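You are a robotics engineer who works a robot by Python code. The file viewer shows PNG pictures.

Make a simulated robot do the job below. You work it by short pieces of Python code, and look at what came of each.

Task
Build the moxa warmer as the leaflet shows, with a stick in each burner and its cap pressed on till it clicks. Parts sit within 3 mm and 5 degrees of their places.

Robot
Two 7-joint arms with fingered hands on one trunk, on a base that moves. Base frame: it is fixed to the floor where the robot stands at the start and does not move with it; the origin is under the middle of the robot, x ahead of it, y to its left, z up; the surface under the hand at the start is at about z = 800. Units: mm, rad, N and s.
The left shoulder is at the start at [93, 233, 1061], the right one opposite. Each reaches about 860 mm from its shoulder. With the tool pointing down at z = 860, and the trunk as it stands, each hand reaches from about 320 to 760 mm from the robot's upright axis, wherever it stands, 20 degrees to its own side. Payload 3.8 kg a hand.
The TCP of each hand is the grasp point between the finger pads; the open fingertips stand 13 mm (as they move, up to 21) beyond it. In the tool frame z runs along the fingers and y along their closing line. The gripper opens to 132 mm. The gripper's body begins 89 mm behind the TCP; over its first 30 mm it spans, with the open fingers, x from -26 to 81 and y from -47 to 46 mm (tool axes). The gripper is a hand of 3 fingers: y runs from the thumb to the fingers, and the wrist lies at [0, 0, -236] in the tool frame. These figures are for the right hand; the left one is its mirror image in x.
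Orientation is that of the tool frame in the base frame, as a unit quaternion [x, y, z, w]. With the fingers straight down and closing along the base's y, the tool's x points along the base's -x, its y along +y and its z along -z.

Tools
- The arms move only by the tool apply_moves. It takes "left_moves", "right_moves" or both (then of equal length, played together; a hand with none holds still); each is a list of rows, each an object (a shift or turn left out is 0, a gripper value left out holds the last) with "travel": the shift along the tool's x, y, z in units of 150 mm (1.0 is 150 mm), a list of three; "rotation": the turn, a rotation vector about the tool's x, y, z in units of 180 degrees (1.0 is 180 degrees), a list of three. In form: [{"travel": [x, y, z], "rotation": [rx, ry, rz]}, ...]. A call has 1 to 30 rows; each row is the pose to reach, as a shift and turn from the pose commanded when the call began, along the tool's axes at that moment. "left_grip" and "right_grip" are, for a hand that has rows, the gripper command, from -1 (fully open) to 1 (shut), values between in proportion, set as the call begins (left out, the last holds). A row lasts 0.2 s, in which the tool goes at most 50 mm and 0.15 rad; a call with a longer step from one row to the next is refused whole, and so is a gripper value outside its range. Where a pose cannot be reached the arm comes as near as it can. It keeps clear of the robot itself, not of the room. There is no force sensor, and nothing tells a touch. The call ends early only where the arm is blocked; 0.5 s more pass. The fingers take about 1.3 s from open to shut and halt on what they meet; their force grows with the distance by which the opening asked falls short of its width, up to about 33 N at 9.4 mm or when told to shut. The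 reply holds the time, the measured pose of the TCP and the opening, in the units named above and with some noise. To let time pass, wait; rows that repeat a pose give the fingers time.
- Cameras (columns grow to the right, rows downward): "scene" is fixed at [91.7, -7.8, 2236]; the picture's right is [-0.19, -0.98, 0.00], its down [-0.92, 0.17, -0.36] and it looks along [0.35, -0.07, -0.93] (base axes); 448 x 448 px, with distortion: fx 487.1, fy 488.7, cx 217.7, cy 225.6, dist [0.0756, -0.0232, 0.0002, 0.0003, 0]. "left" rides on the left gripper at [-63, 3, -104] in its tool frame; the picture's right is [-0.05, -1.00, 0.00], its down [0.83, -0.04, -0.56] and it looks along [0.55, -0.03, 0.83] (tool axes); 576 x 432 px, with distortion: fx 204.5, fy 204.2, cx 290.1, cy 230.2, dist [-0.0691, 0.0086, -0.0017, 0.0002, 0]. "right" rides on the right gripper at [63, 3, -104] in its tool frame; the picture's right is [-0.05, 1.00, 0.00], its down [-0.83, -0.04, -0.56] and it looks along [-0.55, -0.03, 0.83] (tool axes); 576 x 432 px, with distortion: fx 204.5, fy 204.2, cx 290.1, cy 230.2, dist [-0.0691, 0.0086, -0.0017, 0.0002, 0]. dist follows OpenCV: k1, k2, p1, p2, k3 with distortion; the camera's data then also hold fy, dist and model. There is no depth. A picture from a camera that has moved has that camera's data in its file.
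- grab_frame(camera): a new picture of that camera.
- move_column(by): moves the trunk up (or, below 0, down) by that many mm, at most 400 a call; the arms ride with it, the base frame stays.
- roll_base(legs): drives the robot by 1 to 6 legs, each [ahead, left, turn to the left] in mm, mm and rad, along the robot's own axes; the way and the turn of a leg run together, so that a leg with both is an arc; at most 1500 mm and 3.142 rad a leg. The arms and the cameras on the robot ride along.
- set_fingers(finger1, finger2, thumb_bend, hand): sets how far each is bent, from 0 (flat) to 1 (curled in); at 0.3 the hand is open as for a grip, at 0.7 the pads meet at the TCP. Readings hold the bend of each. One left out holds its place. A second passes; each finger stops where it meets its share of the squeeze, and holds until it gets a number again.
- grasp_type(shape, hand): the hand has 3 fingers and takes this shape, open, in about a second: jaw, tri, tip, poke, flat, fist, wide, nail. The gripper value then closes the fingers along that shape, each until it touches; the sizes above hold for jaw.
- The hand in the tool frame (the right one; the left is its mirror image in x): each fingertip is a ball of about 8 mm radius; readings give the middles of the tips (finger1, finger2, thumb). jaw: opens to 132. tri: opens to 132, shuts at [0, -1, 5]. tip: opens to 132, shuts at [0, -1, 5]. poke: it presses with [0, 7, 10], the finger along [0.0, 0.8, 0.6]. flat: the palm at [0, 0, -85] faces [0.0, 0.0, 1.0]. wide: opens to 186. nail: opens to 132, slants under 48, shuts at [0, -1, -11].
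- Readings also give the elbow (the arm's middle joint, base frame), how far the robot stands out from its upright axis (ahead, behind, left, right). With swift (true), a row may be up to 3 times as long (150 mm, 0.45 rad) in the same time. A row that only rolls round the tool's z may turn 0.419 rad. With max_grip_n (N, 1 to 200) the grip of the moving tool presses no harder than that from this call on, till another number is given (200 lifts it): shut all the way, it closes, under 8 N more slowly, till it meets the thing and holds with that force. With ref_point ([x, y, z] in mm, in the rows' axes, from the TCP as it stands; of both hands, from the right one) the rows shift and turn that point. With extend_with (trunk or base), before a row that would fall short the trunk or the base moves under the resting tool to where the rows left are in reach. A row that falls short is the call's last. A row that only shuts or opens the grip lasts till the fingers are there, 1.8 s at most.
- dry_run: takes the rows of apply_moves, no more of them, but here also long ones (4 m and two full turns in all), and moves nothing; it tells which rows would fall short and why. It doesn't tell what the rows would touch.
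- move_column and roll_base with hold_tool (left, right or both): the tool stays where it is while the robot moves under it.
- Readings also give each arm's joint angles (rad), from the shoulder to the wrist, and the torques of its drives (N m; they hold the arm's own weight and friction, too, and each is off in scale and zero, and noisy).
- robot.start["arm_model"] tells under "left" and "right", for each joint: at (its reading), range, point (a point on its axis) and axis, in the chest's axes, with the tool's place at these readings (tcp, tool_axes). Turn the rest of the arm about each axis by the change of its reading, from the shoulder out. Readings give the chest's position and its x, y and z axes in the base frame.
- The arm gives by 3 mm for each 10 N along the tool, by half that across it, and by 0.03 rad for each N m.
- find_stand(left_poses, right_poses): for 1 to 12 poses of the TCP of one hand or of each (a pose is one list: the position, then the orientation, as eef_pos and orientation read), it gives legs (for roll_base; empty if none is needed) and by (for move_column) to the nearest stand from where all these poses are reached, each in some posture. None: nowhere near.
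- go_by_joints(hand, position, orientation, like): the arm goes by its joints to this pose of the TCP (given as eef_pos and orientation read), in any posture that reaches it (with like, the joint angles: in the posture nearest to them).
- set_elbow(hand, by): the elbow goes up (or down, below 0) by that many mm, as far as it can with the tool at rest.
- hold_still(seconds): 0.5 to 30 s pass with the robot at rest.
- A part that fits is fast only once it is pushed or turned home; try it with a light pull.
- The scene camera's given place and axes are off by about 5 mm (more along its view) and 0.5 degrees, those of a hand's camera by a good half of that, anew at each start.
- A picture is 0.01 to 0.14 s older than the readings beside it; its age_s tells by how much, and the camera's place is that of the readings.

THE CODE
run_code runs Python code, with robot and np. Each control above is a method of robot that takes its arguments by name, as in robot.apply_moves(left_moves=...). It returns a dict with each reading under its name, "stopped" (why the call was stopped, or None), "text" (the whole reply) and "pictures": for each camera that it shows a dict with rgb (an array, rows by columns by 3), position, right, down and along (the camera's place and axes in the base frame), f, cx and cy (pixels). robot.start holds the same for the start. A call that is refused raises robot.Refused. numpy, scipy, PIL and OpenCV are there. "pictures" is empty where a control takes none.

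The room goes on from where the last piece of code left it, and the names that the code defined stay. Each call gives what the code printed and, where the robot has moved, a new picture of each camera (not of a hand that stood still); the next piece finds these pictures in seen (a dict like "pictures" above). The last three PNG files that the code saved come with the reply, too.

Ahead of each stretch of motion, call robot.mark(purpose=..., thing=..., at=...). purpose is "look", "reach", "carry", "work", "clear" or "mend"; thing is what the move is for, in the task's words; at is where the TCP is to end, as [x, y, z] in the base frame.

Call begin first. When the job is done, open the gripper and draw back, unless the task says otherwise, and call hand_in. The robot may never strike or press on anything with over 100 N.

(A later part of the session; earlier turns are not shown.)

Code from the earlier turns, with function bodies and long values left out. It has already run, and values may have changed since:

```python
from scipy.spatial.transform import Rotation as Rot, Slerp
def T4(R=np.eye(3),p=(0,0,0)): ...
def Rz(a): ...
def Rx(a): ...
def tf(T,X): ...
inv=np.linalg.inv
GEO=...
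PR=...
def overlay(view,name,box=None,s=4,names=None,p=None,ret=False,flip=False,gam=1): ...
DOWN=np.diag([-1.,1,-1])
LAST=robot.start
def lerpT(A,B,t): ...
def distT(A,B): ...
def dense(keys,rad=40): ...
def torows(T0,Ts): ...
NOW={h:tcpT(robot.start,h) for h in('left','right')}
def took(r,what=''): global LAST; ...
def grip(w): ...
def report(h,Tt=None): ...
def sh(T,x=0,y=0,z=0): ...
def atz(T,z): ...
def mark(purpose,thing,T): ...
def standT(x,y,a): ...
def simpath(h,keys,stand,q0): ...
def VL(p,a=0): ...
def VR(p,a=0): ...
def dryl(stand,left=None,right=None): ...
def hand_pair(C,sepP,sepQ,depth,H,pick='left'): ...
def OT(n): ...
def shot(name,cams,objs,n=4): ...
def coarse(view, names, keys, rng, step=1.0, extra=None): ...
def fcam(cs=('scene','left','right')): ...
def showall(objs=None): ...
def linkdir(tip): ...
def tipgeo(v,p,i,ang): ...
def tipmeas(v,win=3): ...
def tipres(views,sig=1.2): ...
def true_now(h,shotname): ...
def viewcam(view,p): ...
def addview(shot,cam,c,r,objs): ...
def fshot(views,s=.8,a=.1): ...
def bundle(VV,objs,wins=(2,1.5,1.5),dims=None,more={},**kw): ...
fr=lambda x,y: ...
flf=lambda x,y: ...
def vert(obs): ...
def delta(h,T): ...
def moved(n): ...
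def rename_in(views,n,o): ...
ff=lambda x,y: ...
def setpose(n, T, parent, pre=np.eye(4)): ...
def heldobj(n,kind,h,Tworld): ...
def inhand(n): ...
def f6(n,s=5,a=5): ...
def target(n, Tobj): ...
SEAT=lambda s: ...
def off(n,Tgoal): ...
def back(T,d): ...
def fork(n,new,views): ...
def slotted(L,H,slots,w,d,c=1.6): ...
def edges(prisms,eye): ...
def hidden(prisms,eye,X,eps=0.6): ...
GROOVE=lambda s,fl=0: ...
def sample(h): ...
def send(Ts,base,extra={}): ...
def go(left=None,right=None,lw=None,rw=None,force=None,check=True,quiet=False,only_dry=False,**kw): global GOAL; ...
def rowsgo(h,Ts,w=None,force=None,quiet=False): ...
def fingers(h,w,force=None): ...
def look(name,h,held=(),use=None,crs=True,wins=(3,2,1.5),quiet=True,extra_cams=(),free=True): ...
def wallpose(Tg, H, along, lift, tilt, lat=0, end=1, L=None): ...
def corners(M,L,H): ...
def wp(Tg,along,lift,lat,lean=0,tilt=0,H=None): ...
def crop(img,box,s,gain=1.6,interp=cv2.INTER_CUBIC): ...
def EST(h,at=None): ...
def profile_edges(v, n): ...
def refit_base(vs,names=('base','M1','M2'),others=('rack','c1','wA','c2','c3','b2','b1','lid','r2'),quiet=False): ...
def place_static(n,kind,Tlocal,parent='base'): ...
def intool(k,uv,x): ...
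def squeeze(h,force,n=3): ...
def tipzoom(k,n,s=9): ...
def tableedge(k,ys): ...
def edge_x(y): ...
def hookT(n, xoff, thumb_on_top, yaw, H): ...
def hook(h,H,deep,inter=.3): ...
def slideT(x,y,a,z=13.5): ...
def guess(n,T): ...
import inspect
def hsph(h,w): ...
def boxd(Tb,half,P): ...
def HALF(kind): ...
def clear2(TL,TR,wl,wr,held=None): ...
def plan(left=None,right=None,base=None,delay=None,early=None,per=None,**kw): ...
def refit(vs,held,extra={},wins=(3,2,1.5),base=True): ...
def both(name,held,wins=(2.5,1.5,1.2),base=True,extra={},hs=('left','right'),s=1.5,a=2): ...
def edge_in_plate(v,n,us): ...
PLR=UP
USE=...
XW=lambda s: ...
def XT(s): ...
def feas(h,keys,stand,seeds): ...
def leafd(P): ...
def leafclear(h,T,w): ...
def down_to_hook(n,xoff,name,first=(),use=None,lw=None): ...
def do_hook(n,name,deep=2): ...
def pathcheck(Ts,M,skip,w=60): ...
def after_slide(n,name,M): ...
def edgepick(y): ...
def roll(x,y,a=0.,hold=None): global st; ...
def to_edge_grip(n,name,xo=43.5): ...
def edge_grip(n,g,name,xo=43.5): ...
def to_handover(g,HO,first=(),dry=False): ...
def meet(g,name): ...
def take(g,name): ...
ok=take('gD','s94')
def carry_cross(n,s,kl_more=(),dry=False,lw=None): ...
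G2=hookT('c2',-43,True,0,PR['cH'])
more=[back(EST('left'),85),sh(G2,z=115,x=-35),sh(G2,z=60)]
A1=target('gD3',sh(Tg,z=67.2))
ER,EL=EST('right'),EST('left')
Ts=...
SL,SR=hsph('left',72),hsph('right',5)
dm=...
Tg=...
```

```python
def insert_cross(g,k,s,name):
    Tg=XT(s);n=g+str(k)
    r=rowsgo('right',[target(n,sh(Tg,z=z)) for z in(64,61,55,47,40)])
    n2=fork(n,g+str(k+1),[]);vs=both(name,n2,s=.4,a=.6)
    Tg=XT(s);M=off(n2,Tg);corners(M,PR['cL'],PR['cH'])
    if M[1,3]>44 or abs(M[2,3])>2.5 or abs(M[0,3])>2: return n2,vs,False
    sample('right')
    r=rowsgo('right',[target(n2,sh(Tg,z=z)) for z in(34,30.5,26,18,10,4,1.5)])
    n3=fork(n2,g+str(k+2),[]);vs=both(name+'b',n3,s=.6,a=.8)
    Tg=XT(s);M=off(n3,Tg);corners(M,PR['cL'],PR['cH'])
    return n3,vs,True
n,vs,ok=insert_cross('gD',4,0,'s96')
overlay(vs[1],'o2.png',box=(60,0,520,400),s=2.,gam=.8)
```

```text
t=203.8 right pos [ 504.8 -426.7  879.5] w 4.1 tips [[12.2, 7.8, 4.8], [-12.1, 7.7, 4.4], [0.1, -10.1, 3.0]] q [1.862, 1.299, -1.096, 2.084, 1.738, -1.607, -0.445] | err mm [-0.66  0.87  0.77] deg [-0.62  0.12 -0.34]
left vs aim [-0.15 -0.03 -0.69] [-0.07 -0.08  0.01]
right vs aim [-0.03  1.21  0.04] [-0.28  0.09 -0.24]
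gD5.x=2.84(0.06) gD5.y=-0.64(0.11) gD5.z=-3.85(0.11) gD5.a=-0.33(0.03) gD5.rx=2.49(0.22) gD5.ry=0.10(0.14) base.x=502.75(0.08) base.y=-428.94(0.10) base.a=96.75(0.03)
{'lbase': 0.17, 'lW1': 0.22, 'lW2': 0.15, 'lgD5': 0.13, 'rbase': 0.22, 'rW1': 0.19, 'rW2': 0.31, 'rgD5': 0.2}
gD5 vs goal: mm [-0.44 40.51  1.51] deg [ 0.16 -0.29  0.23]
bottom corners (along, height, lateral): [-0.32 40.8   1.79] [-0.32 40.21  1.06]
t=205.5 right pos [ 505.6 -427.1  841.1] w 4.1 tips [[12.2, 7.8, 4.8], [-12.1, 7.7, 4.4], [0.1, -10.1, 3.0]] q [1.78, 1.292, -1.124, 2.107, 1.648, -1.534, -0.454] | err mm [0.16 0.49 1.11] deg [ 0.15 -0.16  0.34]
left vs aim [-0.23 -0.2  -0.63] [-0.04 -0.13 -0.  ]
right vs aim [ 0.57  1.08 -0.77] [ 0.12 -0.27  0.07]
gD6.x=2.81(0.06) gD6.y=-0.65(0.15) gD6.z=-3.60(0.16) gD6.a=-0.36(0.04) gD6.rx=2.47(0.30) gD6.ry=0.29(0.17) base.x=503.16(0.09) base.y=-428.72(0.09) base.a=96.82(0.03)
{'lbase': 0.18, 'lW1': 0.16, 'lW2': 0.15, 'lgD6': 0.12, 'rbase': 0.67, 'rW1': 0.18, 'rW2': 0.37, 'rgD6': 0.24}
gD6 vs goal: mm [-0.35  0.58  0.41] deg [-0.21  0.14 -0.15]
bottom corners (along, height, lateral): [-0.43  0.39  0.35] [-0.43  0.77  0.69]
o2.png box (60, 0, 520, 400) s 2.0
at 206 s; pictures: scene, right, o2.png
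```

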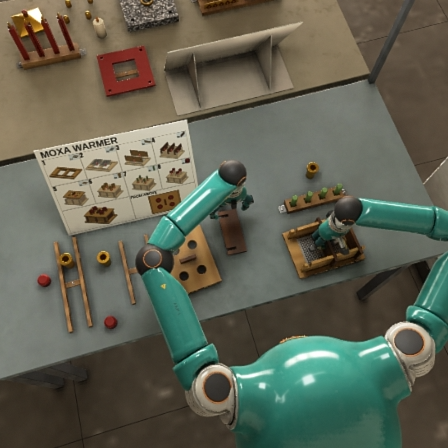

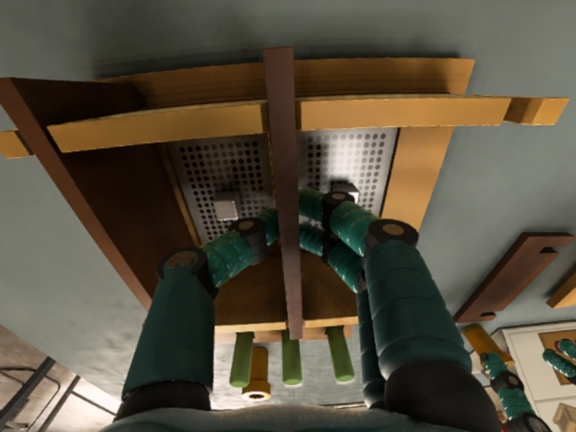

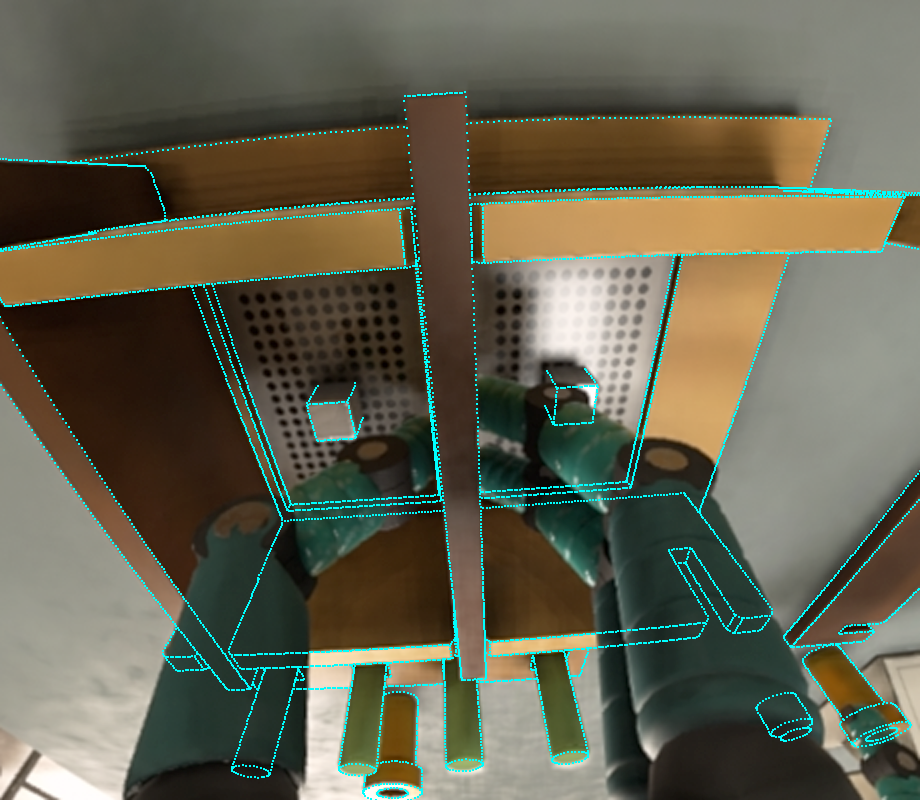

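```python
def press_release(n,s,X,name):
    sample('right');Tg=XT(s)
    mark('work','cross wall',target(n,Tg))
    r=rowsgo('right',[target(n,sh(Tg,z=-1.8))])
    n2=fork(n,n+'p',[]);vs=both(name,n2,s=.6,a=.8)
    Tg=XT(s);M=off(n2,Tg);corners(M,PR['cL'],PR['cH'])
    if M[1,3]>1.2: return False
    mark('clear','cross wall',sh(NOW['right'],z=62))
    r=rowsgo('right',[target(n2,sh(Tg,z=.2))]*3,w=29)
    place_static(X,'cross',inv(OT('base'))@XT(s));USE.append(X)
    vs=both(name+'b',None,extra=f6(X,.5,.7));return True
ok=press_release(n,0,'X2','s97');print(ok)
if ok:
    G=hookT('c2',-43,True,0,PR['cH'])@T4(p=(0,.6,-.3));ER=EST('right')
    mark('reach','last cross wall',G)
    r=go(left=[sh(G,z=12),G],right=[sh(ER,z=95)],lw=71,v=24,v1=4,rad=8)
    v=look('s98','left',use=USE);print('vs G (tool axes)',(inv(G)@NOW['left'])[:3,3])
    overlay(v,'o.png',box=(100,0,480,380),s=2.4,gam=.8)
```

```text
t=206.0 right pos [ 505.6 -427.3  840.7] w 4.3 tips [[12.2, 7.8, 4.8], [-11.5, 9.0, 5.0], [0.1, -10.1, 3.0]] q [1.78, 1.29, -1.126, 2.107, 1.644, -1.539, -0.452] | err mm [-0.23  0.06  3.75] deg [-0.3  -0.11  0.08]
left vs aim [-0.39  0.19 -0.47] [-0.07 -0.15 -0.  ]
right vs aim [0.21 0.24 2.04] [-0.13 -0.15  0.16]
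gD6p.x=2.79(0.06) gD6p.y=-0.60(0.16) gD6p.z=-3.87(0.17) gD6p.a=-0.36(0.05) gD6p.rx=2.09(0.31) gD6p.ry=0.31(0.19) base.x=503.07(0.09) base.y=-428.72(0.09) base.a=96.81(0.03)
{'lbase': 0.17, 'lW1': 0.17, 'lW2': 0.2, 'lgD6p': 0.11, 'rbase': 0.65, 'rW1': 0.19, 'rW2': 0.38, 'rgD6p': 0.28}
gD6p vs goal: mm [-0.34  0.52  0.24] deg [-0.23  0.17 -0.12]
bottom corners (along, height, lateral): [-0.4   0.37  0.15] [-0.4   0.67  0.58]
t=207.1 right pos [ 505.9 -428.4  839.4] w 28.5 tips [[11.6, 22.0, 4.6], [-12.0, 22.2, 5.2], [-0.1, -22.9, 4.0]] q [1.78, 1.29, -1.126, 2.107, 1.644, -1.543, -0.452] | err mm [ 0.17 -0.97  0.73] deg [0.06 0.18 0.21]
left vs aim [-0.28 -0.17 -0.65] [-0.05 -0.14 -0.01]
right vs aim [ 0.08 -0.93  0.28] [0.04 0.06 0.13]
base.x=503.15(0.09) base.y=-428.79(0.09) base.a=96.84(0.03) X2.x=-0.17(0.15) X2.y=-0.06(0.06) X2.z=41.80(0.14) X2.a=0.01(0.04) X2.rx=-0.07(0.16) X2.ry=-0.34(0.30)
{'lbase': 0.2, 'lW1': 0.18, 'lW2': 0.24, 'rbase': 0.6, 'rW1': 0.19, 'rW2': 0.34}
True
rows 6
t=208.7 left pos [ 645.8 -163.9  813.2] w 70.7 tips [[-12.4, 44.2, 5.5], [12.4, 43.7, 4.5], [-0.2, -44.6, 3.9]] q [1.962, 0.778, -1.297, 1.351, -1.564, 1.56, -0.546] | err mm [ 0.46 -1.33 -1.61] deg [-0.21  0.22 -0.07]
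t=208.7 right pos [ 506.2 -426.6  932.3] w 29.8 tips [[11.6, 22.0, 4.6], [-12.0, 22.2, 5.2], [-0.1, -22.9, 4.0]] q [1.967, 1.304, -1.052, 2.037, 1.838, -1.702, -0.459] | err mm [ 0.47  0.83 -1.36] deg [0.06 0.18 0.21]
left true [ 645.49 -162.68  814.04] vs reading [-0.31  1.22  0.84] vs aim [ 0.15 -0.1  -0.76] [-0.1  -0.03 -0.06] fit base:0.26 c2:0.26 lid:0.14 b1:0.48 r2:0.12 rack:0.32 W1:0.20 W2:0.16 X2:0.10
vs G (tool axes) [-0.14 -0.12  0.77]
o.png box (100, 0, 480, 380) s 2.4
at 209 s; pictures: scene, right, left, o.png
```

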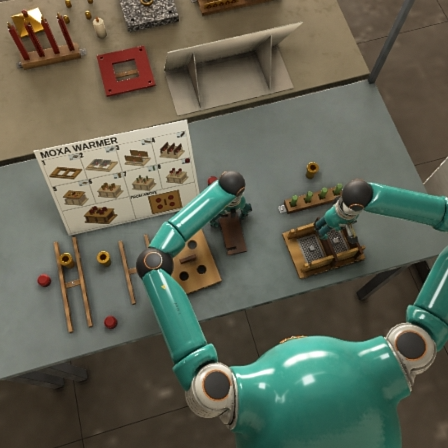

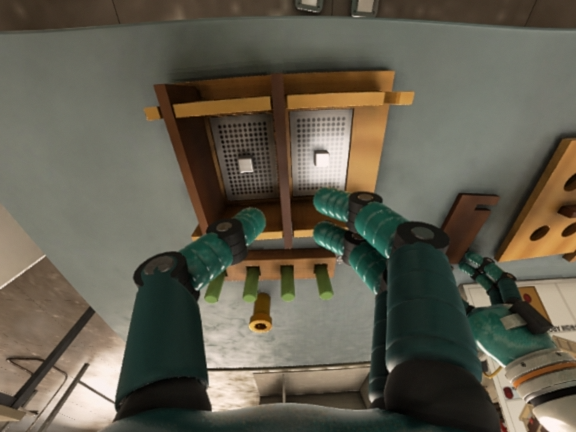

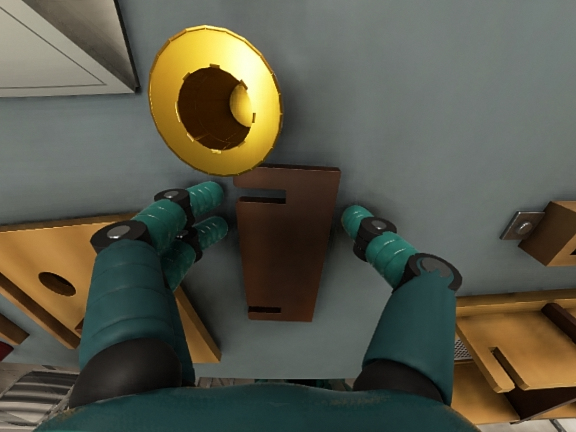

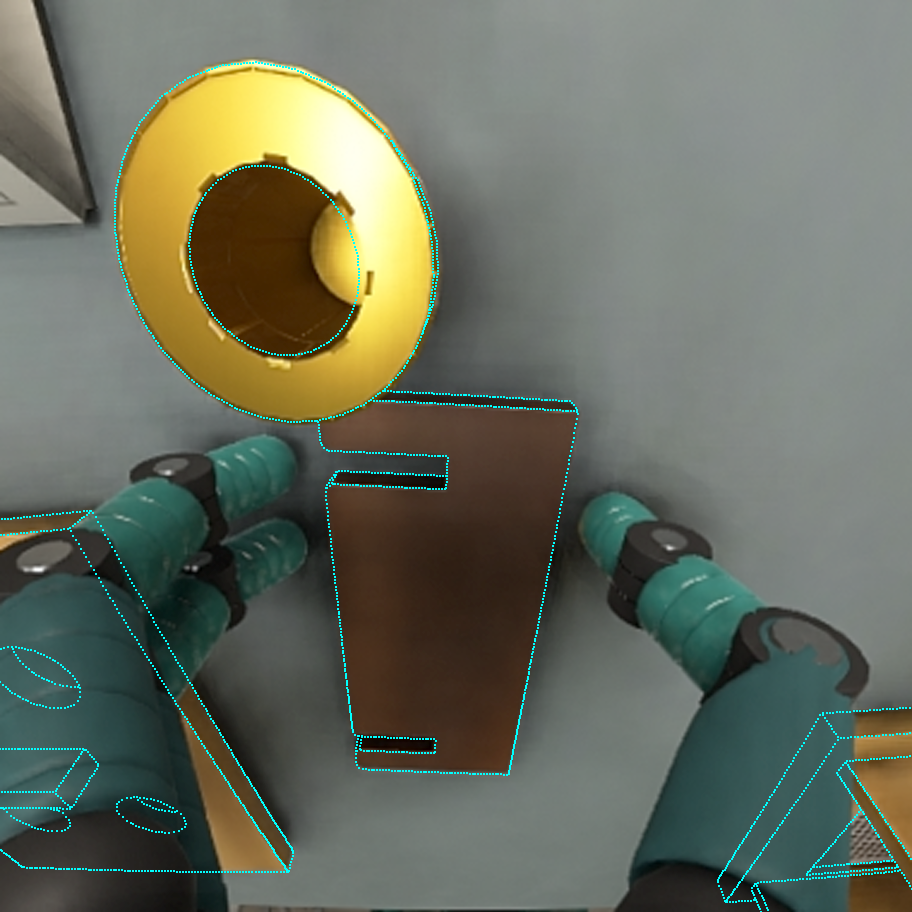

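```python
v,M=do_hook('c2','s99',deep=1)
def slide2(x,y,a): return slideT(x,y,a,14.2)@T4(Rx(-1.))
yl=-218;Wend=T4(Rz(184.6),(edge_x(yl)+18,yl,805));Te=Wend@inv(M);Tend=slide2(Te[0,3],Te[1,3],4.6)
EL=EST('left');B_=[slide2(625,-166,3),Tend]
kw=dict(v=28,w=.10,v0=7,v1=6,acc=6,rad=35)
Ts=plan(B_,None,{'left':EL},**kw)['left'];pathcheck(Ts,M,['c2'])
if abs(inv(M)[0,3]+43)<2.5:
    mark('carry','last cross wall',Tend)
    r=go(left=B_,**kw)
    v=after_slide('c2','s100',M);print('inside',PR['c2.x']-edge_x(PR['c2.y']))
overlay(v,'o.png',box=(100,60,480,380),s=2.7,gam=.8)
```

```text
t=209.9 left pos [ 645.4 -162.9  814.5] w 55.3 tips [[-11.7, 33.8, 5.1], [12.0, 38.1, 5.1], [-0.5, -34.6, 3.9]] q [1.963, 0.778, -1.295, 1.351, -1.562, 1.56, -0.546]
[0.54, 0.52, 0.54]
coarse {'c2.x': np.float64(-1.0), 'c2.y': np.float64(1.0), 'c2.a': np.float64(0.0)} score 16.3 median 5.7
left in plate [-43.62   0.54  10.5 ] [-0.31 -0.04  0.21]
clearance (plate, hand): {'b1': (22, 32)} leaflet 68
rows 11
t=212.6 left pos [ 427.5 -216.   815.7] w 57.3 tips [[-12.3, 31.6, 5.1], [12.2, 32.2, 3.2], [-0.4, -38.9, 3.7]] q [1.969, 0.792, -1.297, 2.138, -1.559, 1.581, 0.279] | err mm [-1.07 -0.96  0.5 ] deg [ 0.28  0.07 -0.24]
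left true [ 427.45 -215.71  815.48] vs reading [-0.05  0.29 -0.22] vs aim [-1.12 -0.67  0.27] [ 0.18 -0.08 -0.13] fit base:0.09 lid:0.07 W2:0.38
coarse {'c2.x': np.float64(1.6), 'c2.y': np.float64(-3.2), 'c2.a': np.float64(1.5)} score 10.6 median 3.3
c2.x=385.53(0.05) c2.y=-221.63(0.16) c2.a=-174.37(0.14)
left in plate [-42.3   -1.78  10.5 ] [-1.72  0.11 -1.16]
inside 18.197224728296078
o.png box (100, 60, 480, 380) s 2.7
at 213 s; pictures: scene, left, o.png
```

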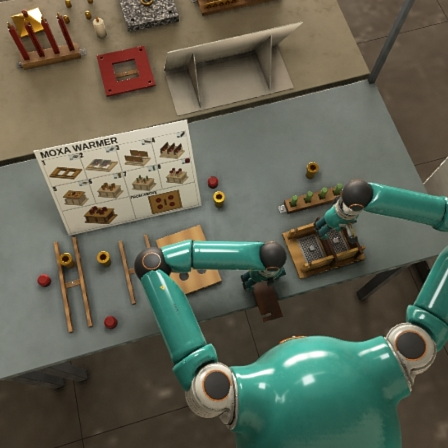

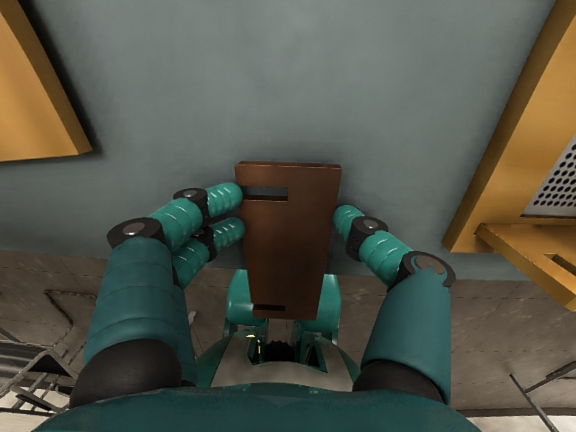

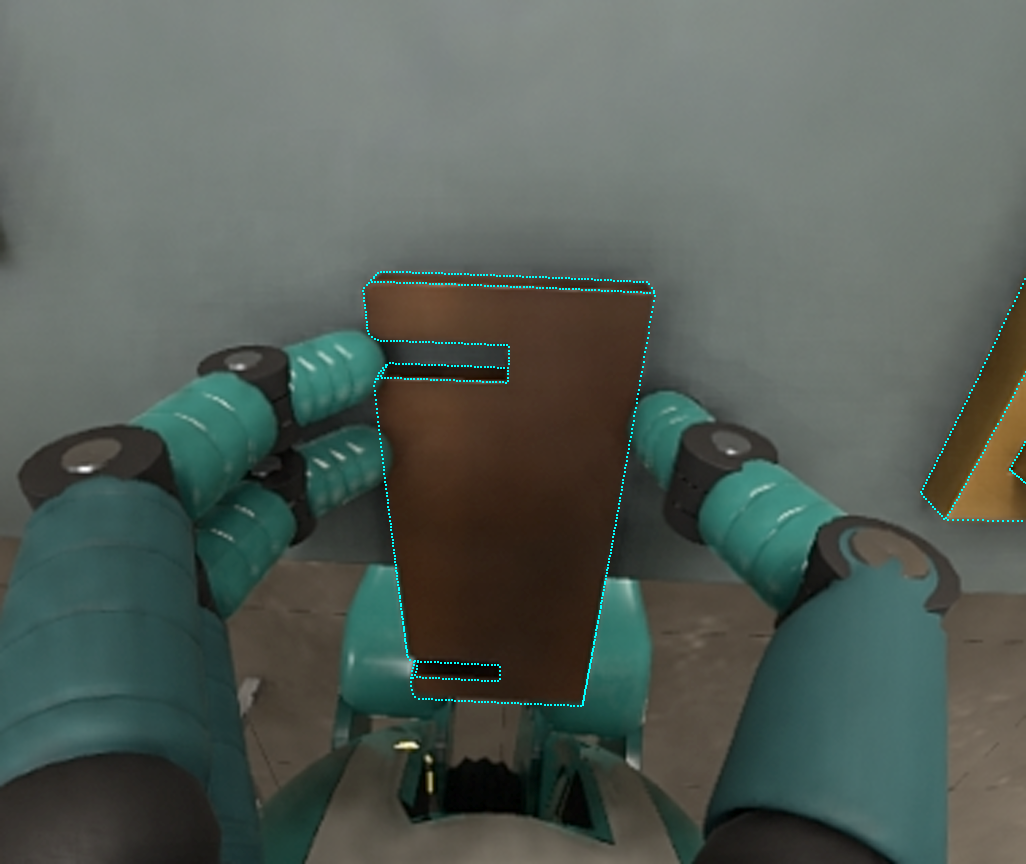

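```python
v=to_edge_grip('c2','s101')
overlay(v,'o.png',box=(0,0,576,432),s=1.9,gam=.8)
```

```text
rows 5
t=213.9 left pos [ 343.  -226.8  830.2] w 73.0 tips [[-12.0, 43.5, 5.1], [11.7, 43.6, 5.1], [0.5, -45.9, 3.0]] q [2.005, 0.703, -1.264, 2.363, -1.529, 1.585, 0.623] | err mm [ 0.76 -0.9   1.43] deg [ 0.04 -0.01  0.1 ]
coarse {'c2.x': np.float64(-0.6), 'c2.y': np.float64(-0.0), 'c2.a': np.float64(0.0)} score 14.5 median 4.3
c2.x=385.45(0.18) c2.y=-222.24(0.20) c2.a=-174.36(0.10)
edge (Y_p, X_p, vs model): [(-55, np.float64(38.8), np.float64(-21.9)), (-42, np.float64(15.6), np.float64(1.6)), (42, np.float64(44.0), np.float64(-25.3)), (55, np.float64(17.0), np.float64(2.0))]
left in plate [42.92  0.26 24.63] [-0.42 -0.02  0.05]
o.png box (0, 0, 576, 432) s 1.9
at 214 s; pictures: scene, left, o.png
```

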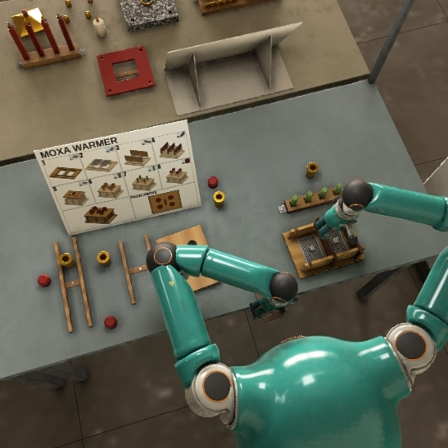

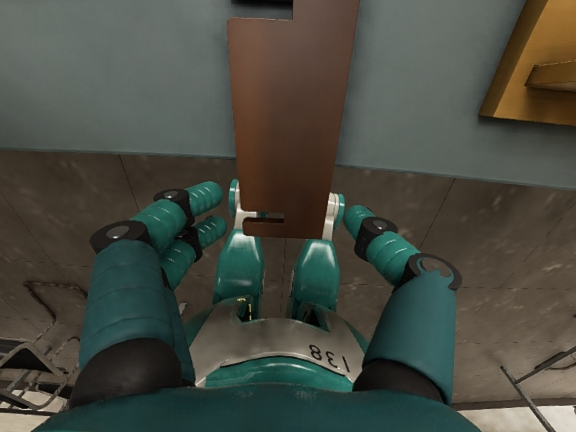

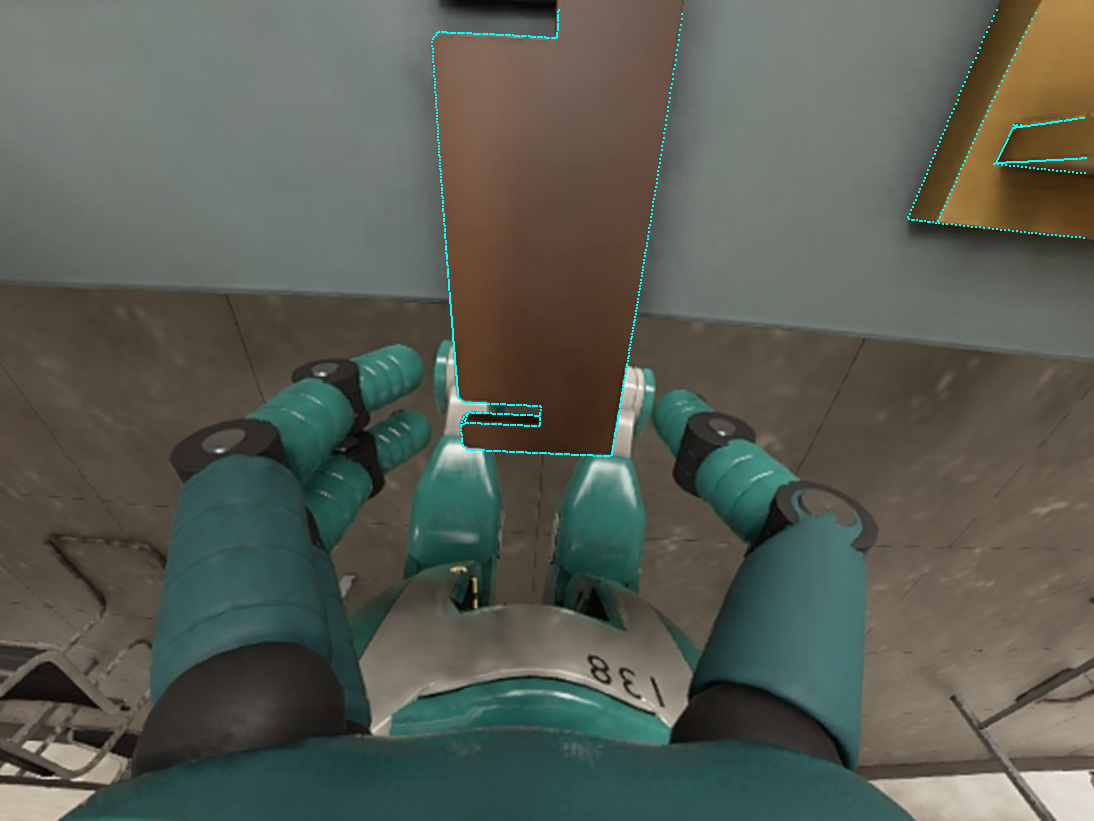

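```python
edge_grip('c2','gE','s102')
HO=VL([470,-232,950])
to_handover('gE',HO,dry=True)
```

```text
rows 2
t=214.8 left pos [ 341.7 -225.6  809.5] w 73.2 tips [[-12.0, 43.5, 5.1], [11.7, 43.6, 5.1], [0.5, -45.9, 3.0]] q [1.967, 0.695, -1.319, 2.363, -1.6, 1.557, 0.62] | err mm [-0.46  0.91 -0.27] deg [0.27 0.11 0.09]
left true [ 342.15 -225.79  808.88] vs reading [ 0.45 -0.19 -0.62] vs aim [-0.    0.72 -0.89] [0.23 0.37 0.1 ] fit c2:0.20
left in plate [43.44 -0.72  3.9 ] [-0.56 -0.34  0.1 ]
t=216.4 left pos [ 341.6 -225.5  809.6] w 52.4 tips [[-11.6, 35.3, 5.3], [11.6, 32.0, 5.2], [0.0, -35.5, 4.6]] q [1.967, 0.695, -1.319, 2.363, -1.6, 1.557, 0.62]
coarse {'gE.x': np.float64(0.0), 'gE.y': np.float64(1.0), 'gE.a': np.float64(0.5)} score 11.7 median 3.4
gE.x=-43.77(0.28) gE.y=0.31(0.07) gE.z=3.12(0.13) gE.a=0.21(0.07) gE.rx=0.56(0.80) gE.ry=0.06(0.25)
left in plate [43.75  0.6   3.33] [-1.11 -0.28  0.31]
o.png box (150, 0, 440, 290) s 3
hand-hand, hand-plate: [(154, 187), (147, 176), (137, 161), (128, 141), (121, 121), (108, 101), (92, 82), (75, 64), (58, 49), (43, 38), (31, 31), (22, 26), (17, 22)]
clearance (plate, hand): {} leaflet 245
right lowest [921, 923, 926, 930, 934, 938, 943, 947, 951, 955, 958, 960, 962]
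left [ 342. -226.  819.] err 0.0 marg 0.15 [ 2.01  0.7  -1.31  2.36 -1.56  1.55  0.63] elbow [ 468.   44. 1062.]
left [ 360. -220.  864.] err 0.0 marg 0.17 [ 2.11  0.78 -1.25  2.32 -1.4   1.56  0.54] elbow [ 462.   60. 1101.]
left [ 412. -229.  912.] err 0.0 marg 0.16 [ 1.92  1.1  -1.01  2.34 -1.42  1.28  0.18] elbow [ 420.  164. 1081.]
left [ 470. -232.  950.] err 0.0 marg 0.23 [ 1.69  1.24 -0.84  2.2  -1.27  1.01 -0.23] elbow [ 383.  213. 1050.]
right [ 516. -274.  991.] err 0.0 marg 0.40 [ 1.78  1.22 -0.82  2.01  1.99 -1.15 -0.36] elbow [ 393. -694. 1068.]
right [ 517. -232.  947.] err 0.0 marg 0.50 [ 1.76  1.1  -0.9   2.02  1.84 -1.07 -0.28] elbow [ 414. -668. 1045.]
13 every row is in reach
left fingertips at the last pose, as now bent (base frame): [[482.0, -210.0, 921.0], [458.0, -212.0, 924.0], [470.0, -259.0, 972.0]]
right fingertips at the last pose, as now bent (base frame): [[504.0, -255.0, 1001.0], [528.0, -255.0, 1001.0], [516.0, -288.0, 971.0]]
at 216 s; pictures: scene, left, o.png
```

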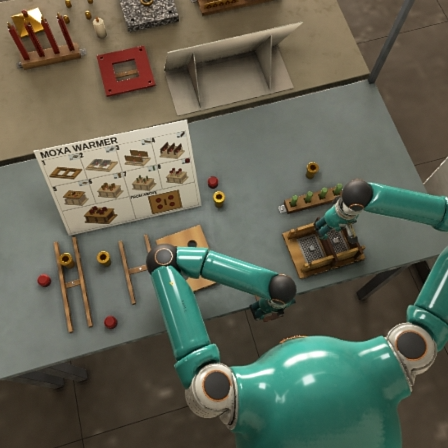

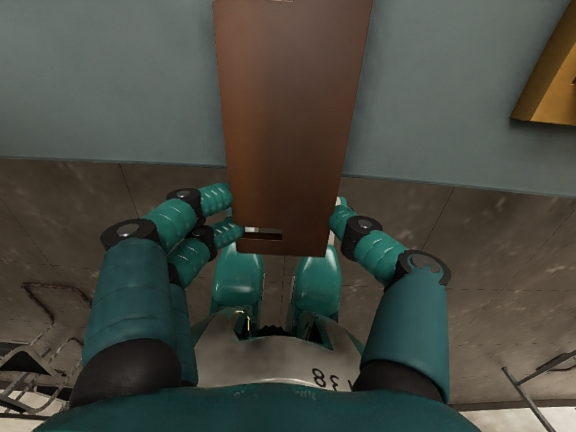

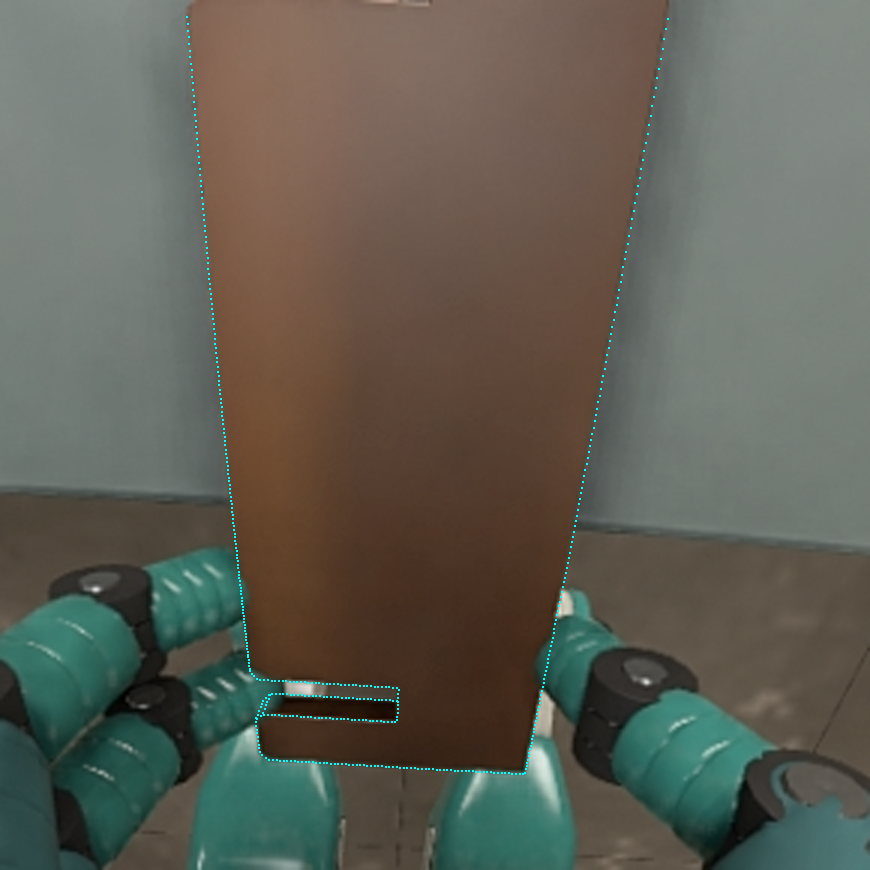

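```python
r=to_handover('gE',HO)
meet('gE','s103')
```

```text
hand-hand, hand-plate: [(154, 187), (147, 176), (137, 161), (128, 141), (121, 121), (108, 101), (92, 82), (75, 64), (58, 49), (43, 38), (31, 31), (22, 26), (17, 22)]
clearance (plate, hand): {} leaflet 245
right lowest [921, 923, 926, 930, 934, 938, 943, 947, 951, 955, 958, 960, 962]
rows 13
t=219.5 left pos [ 470.5 -232.1  950.1] w 52.4 tips [[-11.6, 35.3, 5.3], [11.6, 32.0, 5.2], [0.0, -35.5, 4.6]] q [1.616, 1.203, -0.77, 2.199, -1.302, 1.056, -0.229] | err mm [ 0.5 -0.1  0.1] deg [-0.28 -0.08  0.41]
t=219.5 right pos [ 516.8 -275.3  989.1] w 33.0 tips [[11.6, 23.1, 5.2], [-12.1, 24.0, 5.6], [-0.3, -25.7, 3.7]] q [1.782, 1.227, -0.852, 2.005, 1.998, -1.126, -0.374] | err mm [ 0.35 -1.34 -1.49] deg [-0.2   0.16  0.04]
left vs aim [ 0.06 -0.53 -1.31] [-0.32 -0.1   0.48]
right vs aim [-0.03 -0.42 -0.52] [-0.04  0.13  0.06]
gE1.x=-43.91(0.15) gE1.y=0.26(0.04) gE1.z=4.33(0.11) gE1.a=0.25(0.06) gE1.rx=0.50(0.15) gE1.ry=1.81(0.08) base.x=503.15(0.09) base.y=-428.79(0.09) base.a=96.84(0.03)
{'lW1': 0.13, 'lW2': 0.18, 'lgE1': 0.16, 'rbase': 0.3, 'rW1': 0.15, 'rW2': 0.42, 'rgE1': 0.2}
right in plate [-2.45 59.37  2.32] [-0.23  1.29 -0.11]
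o.png box (60, 0, 520, 420) s 2
o2.png box (60, 20, 520, 420) s 2
at 219 s; pictures: scene, right, left, o.png, o2.png
```

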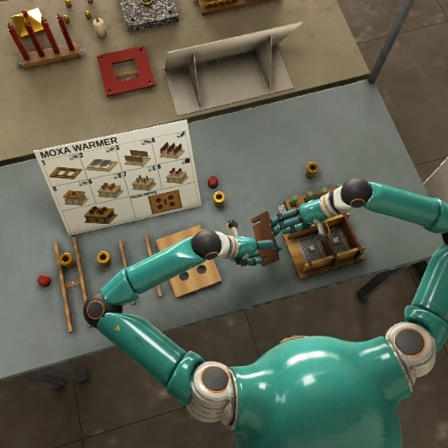

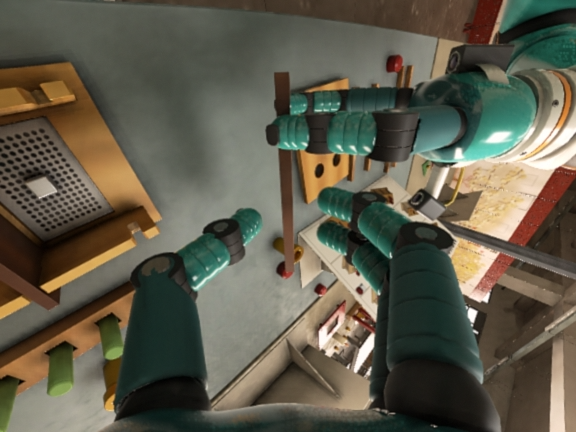

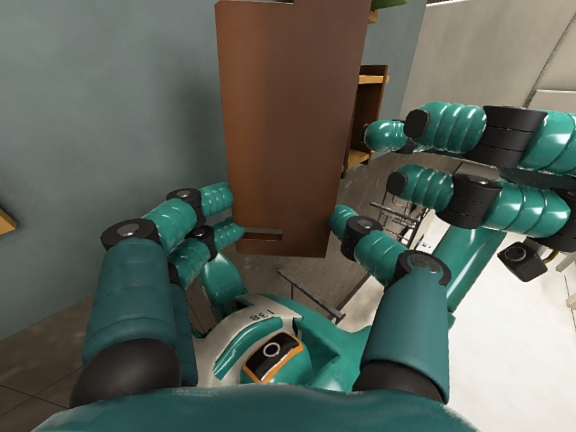

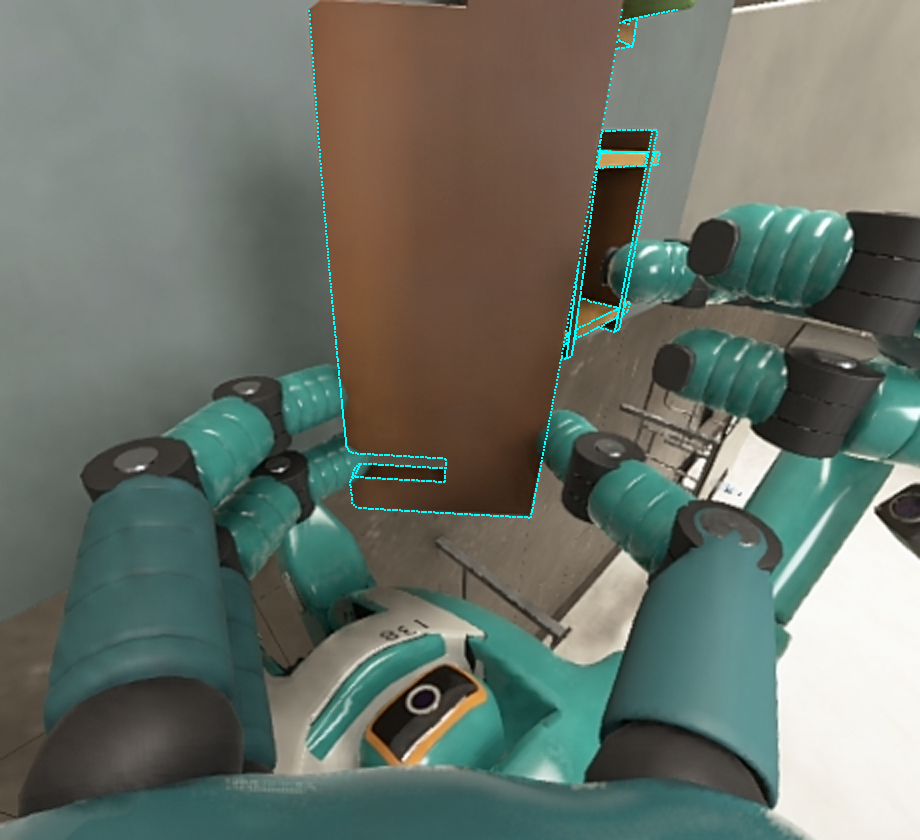

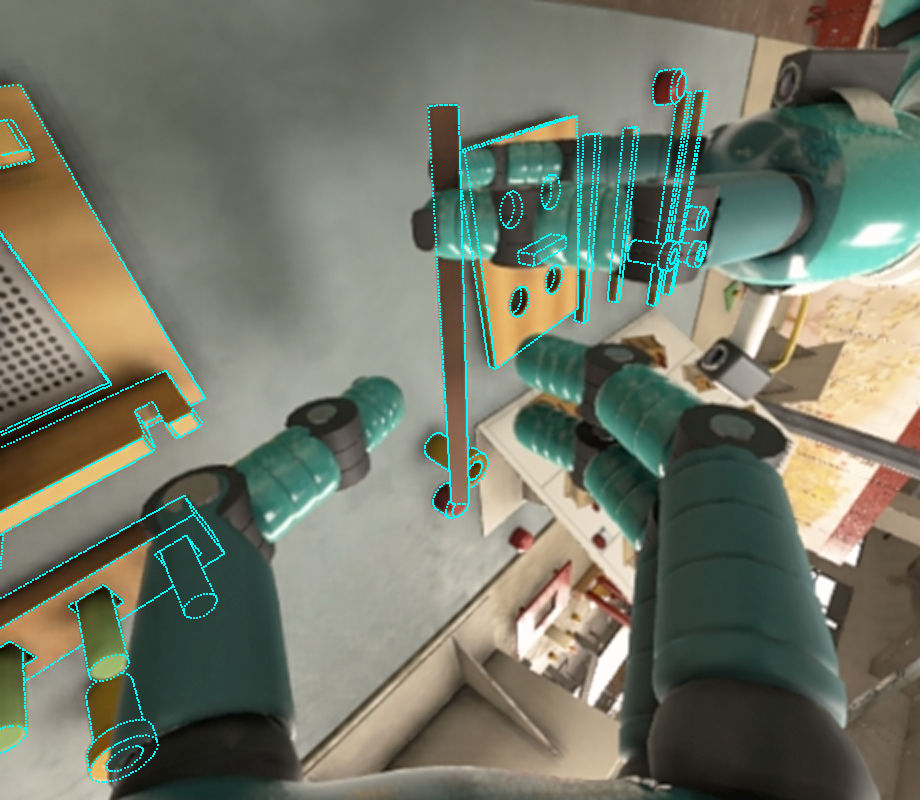

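```python
ok=take('gE','s104');print(ok)
print({k:round(float(PR[k]),2) for k in 'dL dW dt hr hx hy kw kl kh ur uR ui uh uc pr ph pc pr2 sr sh mh'.split()});print(OT('lid').round(2))
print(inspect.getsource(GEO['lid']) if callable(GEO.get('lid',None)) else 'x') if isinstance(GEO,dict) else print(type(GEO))
```

```text
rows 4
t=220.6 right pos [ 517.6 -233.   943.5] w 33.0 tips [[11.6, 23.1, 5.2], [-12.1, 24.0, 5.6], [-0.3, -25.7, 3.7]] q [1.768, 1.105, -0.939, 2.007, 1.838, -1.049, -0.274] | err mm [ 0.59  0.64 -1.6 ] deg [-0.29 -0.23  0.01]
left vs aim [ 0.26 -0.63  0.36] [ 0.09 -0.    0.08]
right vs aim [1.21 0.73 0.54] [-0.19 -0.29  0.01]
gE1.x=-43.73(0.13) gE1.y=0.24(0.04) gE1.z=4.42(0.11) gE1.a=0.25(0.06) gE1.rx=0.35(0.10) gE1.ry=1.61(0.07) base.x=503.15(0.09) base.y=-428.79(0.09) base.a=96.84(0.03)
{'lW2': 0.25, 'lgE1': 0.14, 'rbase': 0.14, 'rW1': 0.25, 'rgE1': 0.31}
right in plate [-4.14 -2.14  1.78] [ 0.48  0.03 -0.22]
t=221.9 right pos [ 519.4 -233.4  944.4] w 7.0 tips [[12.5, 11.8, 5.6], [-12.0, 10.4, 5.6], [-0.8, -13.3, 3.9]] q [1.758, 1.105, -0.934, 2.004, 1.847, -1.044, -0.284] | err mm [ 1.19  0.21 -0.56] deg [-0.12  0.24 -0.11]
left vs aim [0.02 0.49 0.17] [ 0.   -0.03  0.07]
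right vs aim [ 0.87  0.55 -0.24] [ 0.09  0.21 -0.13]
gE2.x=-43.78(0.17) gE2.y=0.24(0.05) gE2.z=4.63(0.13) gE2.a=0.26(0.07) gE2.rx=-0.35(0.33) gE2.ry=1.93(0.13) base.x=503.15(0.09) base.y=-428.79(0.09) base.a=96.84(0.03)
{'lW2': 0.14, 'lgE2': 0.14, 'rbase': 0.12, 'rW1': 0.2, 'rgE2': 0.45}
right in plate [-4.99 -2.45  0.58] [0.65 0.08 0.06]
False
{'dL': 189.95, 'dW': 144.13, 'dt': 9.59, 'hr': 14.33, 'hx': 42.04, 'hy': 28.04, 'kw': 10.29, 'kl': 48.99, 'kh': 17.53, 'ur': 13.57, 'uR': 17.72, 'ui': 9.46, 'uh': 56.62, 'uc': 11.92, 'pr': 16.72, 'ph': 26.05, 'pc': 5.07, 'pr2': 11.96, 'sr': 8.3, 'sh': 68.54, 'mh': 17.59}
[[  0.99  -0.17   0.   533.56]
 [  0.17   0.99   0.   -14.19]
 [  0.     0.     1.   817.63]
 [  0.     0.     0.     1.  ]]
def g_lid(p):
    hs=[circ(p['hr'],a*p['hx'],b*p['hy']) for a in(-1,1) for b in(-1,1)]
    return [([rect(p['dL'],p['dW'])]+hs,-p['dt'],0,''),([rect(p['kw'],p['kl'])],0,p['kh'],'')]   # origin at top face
at 222 s; pictures: scene, right
```

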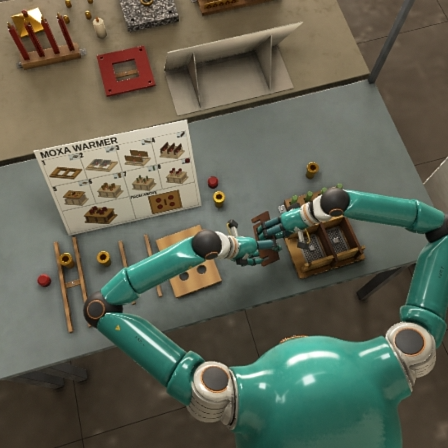

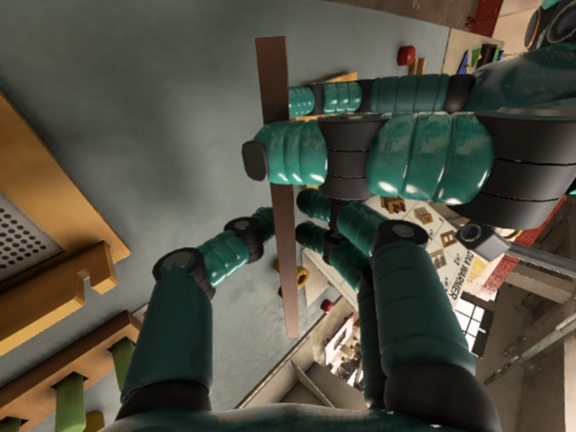

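```python
r=squeeze('right',30,1)
tp=np.array(LAST['right_fingertips']);gap=tp[:2,1].mean()-tp[2,1];print(gap)
if 15<gap<23:
    mark('clear','cross wall',back(NOW['left'],45))
    r=fingers('left',73);report('right')
    g3=heldobj('gE3','cross','right',OT('gE2'))
    vs=both('s105',g3,base=False,wins=(4,3,2,1.5),a=3)
    for h in NOW: sample(h)
    Mx=inv(OT(g3))@NOW['right'];print('right in plate',Mx[:3,3],np.degrees(Rot.from_matrix(Mx[:3,:3]@PLR.T).as_rotvec()))
    overlay(vs[0],'o.png',box=(160,0,420,340),s=2.6,gam=.8);overlay(vs[1],'o2.png',box=(160,0,420,340),s=2.6,gam=.8)
```

```text
t=222.6 right pos [ 519.4 -233.3  944.3] w 5.3 tips [[12.1, 8.3, 4.1], [-12.1, 7.8, 5.0], [0.0, -11.9, 2.4]] q [1.758, 1.105, -0.934, 2.004, 1.847, -1.044, -0.284]
19.950000000000003
t=223.7 left pos [ 470.5 -232.   950. ] w 72.0 tips [[-11.6, 44.1, 4.8], [11.7, 43.8, 5.3], [-0.2, -45.2, 4.3]] q [1.616, 1.203, -0.77, 2.199, -1.304, 1.056, -0.227]
t=223.7 right pos [ 519.4 -233.4  944.3] w 5.3 tips [[12.1, 8.3, 4.1], [-12.1, 7.8, 5.0], [0.0, -11.9, 2.4]] q [1.758, 1.105, -0.934, 2.004, 1.847, -1.044, -0.284]
left vs aim [-0.09  0.34  0.14] [ 0.02 -0.14  0.08]
right vs aim [ 0.87  0.55 -0.26] [ 0.07  0.24 -0.15]
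gE3.x=4.92(0.07) gE3.y=-0.99(0.18) gE3.z=-3.25(0.24) gE3.a=0.63(0.03) gE3.rx=1.30(0.35) gE3.ry=0.27(0.08) base.x=503.15(0.09) base.y=-428.79(0.09) base.a=96.84(0.03)
{'lW2': 0.23, 'lgE3': 0.14, 'rbase': 0.16, 'rW1': 0.24, 'rgE3': 0.19}
right in plate [-4.92 -3.22  1.08] [-0.64  0.71 -0.21]
o.png box (160, 0, 420, 340) s 2.6
o2.png box (160, 0, 420, 340) s 2.6
at 224 s; pictures: scene, left, o.png, o2.png
```

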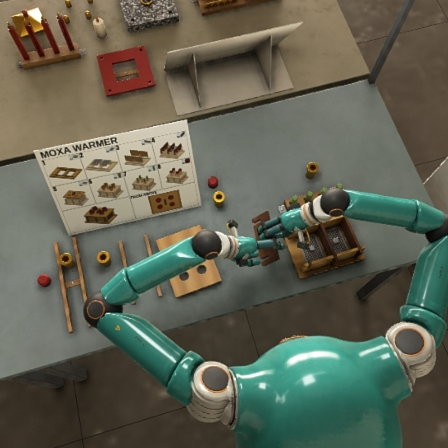

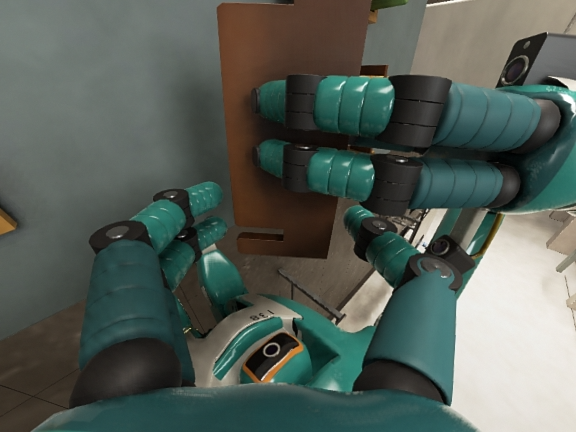

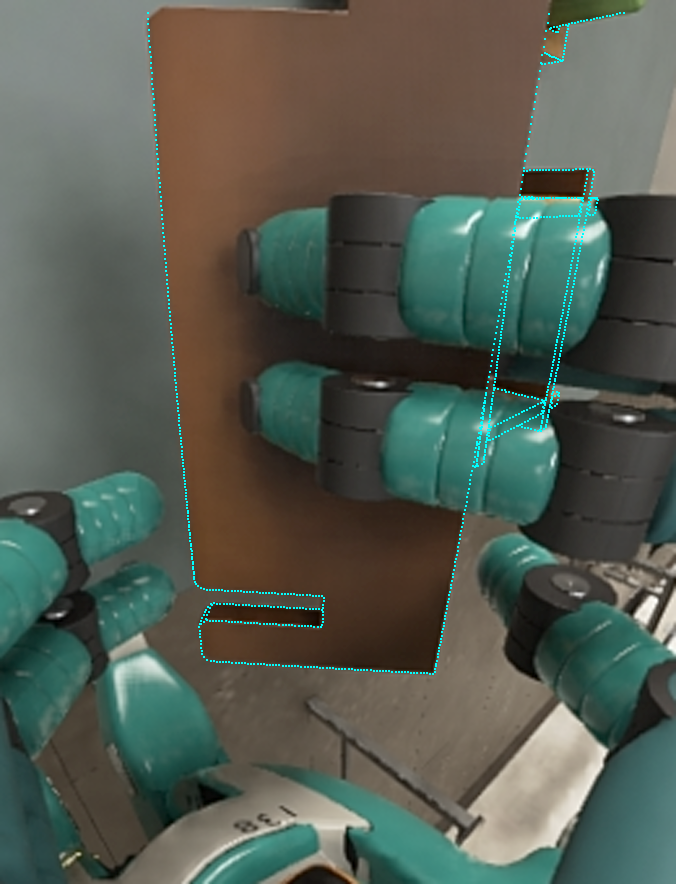

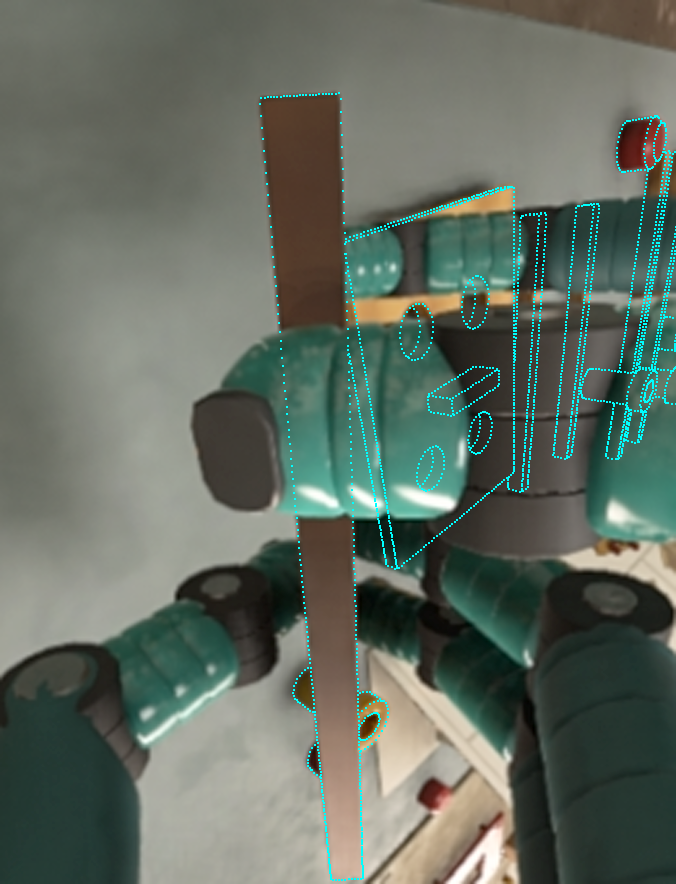

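```python
GLid=OT('lid')@T4(Rz(90)@DOWN,(0,0,14.2))@T4(p=(0,.6,0));print(GLid.round(2))
EL=EST('left');more=[back(EL,85),sh(lerpT(EL,GLid,.65),z=85),sh(GLid,z=70)]
carry_cross('gE3',1,more,dry=True)
```

```text
[[  0.17  -0.99   0.   532.96]
 [ -0.99  -0.17   0.   -14.29]
 [  0.     0.    -1.   831.83]
 [  0.     0.     0.     1.  ]]
hand-hand, hand-plate: [(14, 9), (17, 31), (32, 64), (37, 73), (42, 79), (52, 87), (65, 97), (80, 110), (97, 125), (115, 142), (136, 160), (157, 181), (180, 204), (205, 229), (221, 256), (230, 278), (238, 290), (244, 296), (248, 298)]
clearance (plate, hand): {} leaflet 151
lowest [923, 923, 923, 922, 921, 920, 918, 916, 915, 913, 911, 909, 907, 904, 901, 898, 893, 885, 879]
19 every row is in reach
left fingertips at the last pose, as now bent (base frame): [[488.0, -10.0, 896.0], [492.0, -33.0, 896.0], [577.0, -6.0, 897.0]]
right fingertips at the last pose, as now bent (base frame): [[485.0, -343.0, 901.0], [509.0, -340.0, 901.0], [499.0, -361.0, 903.0]]
at 224 s; pictures: scene
```

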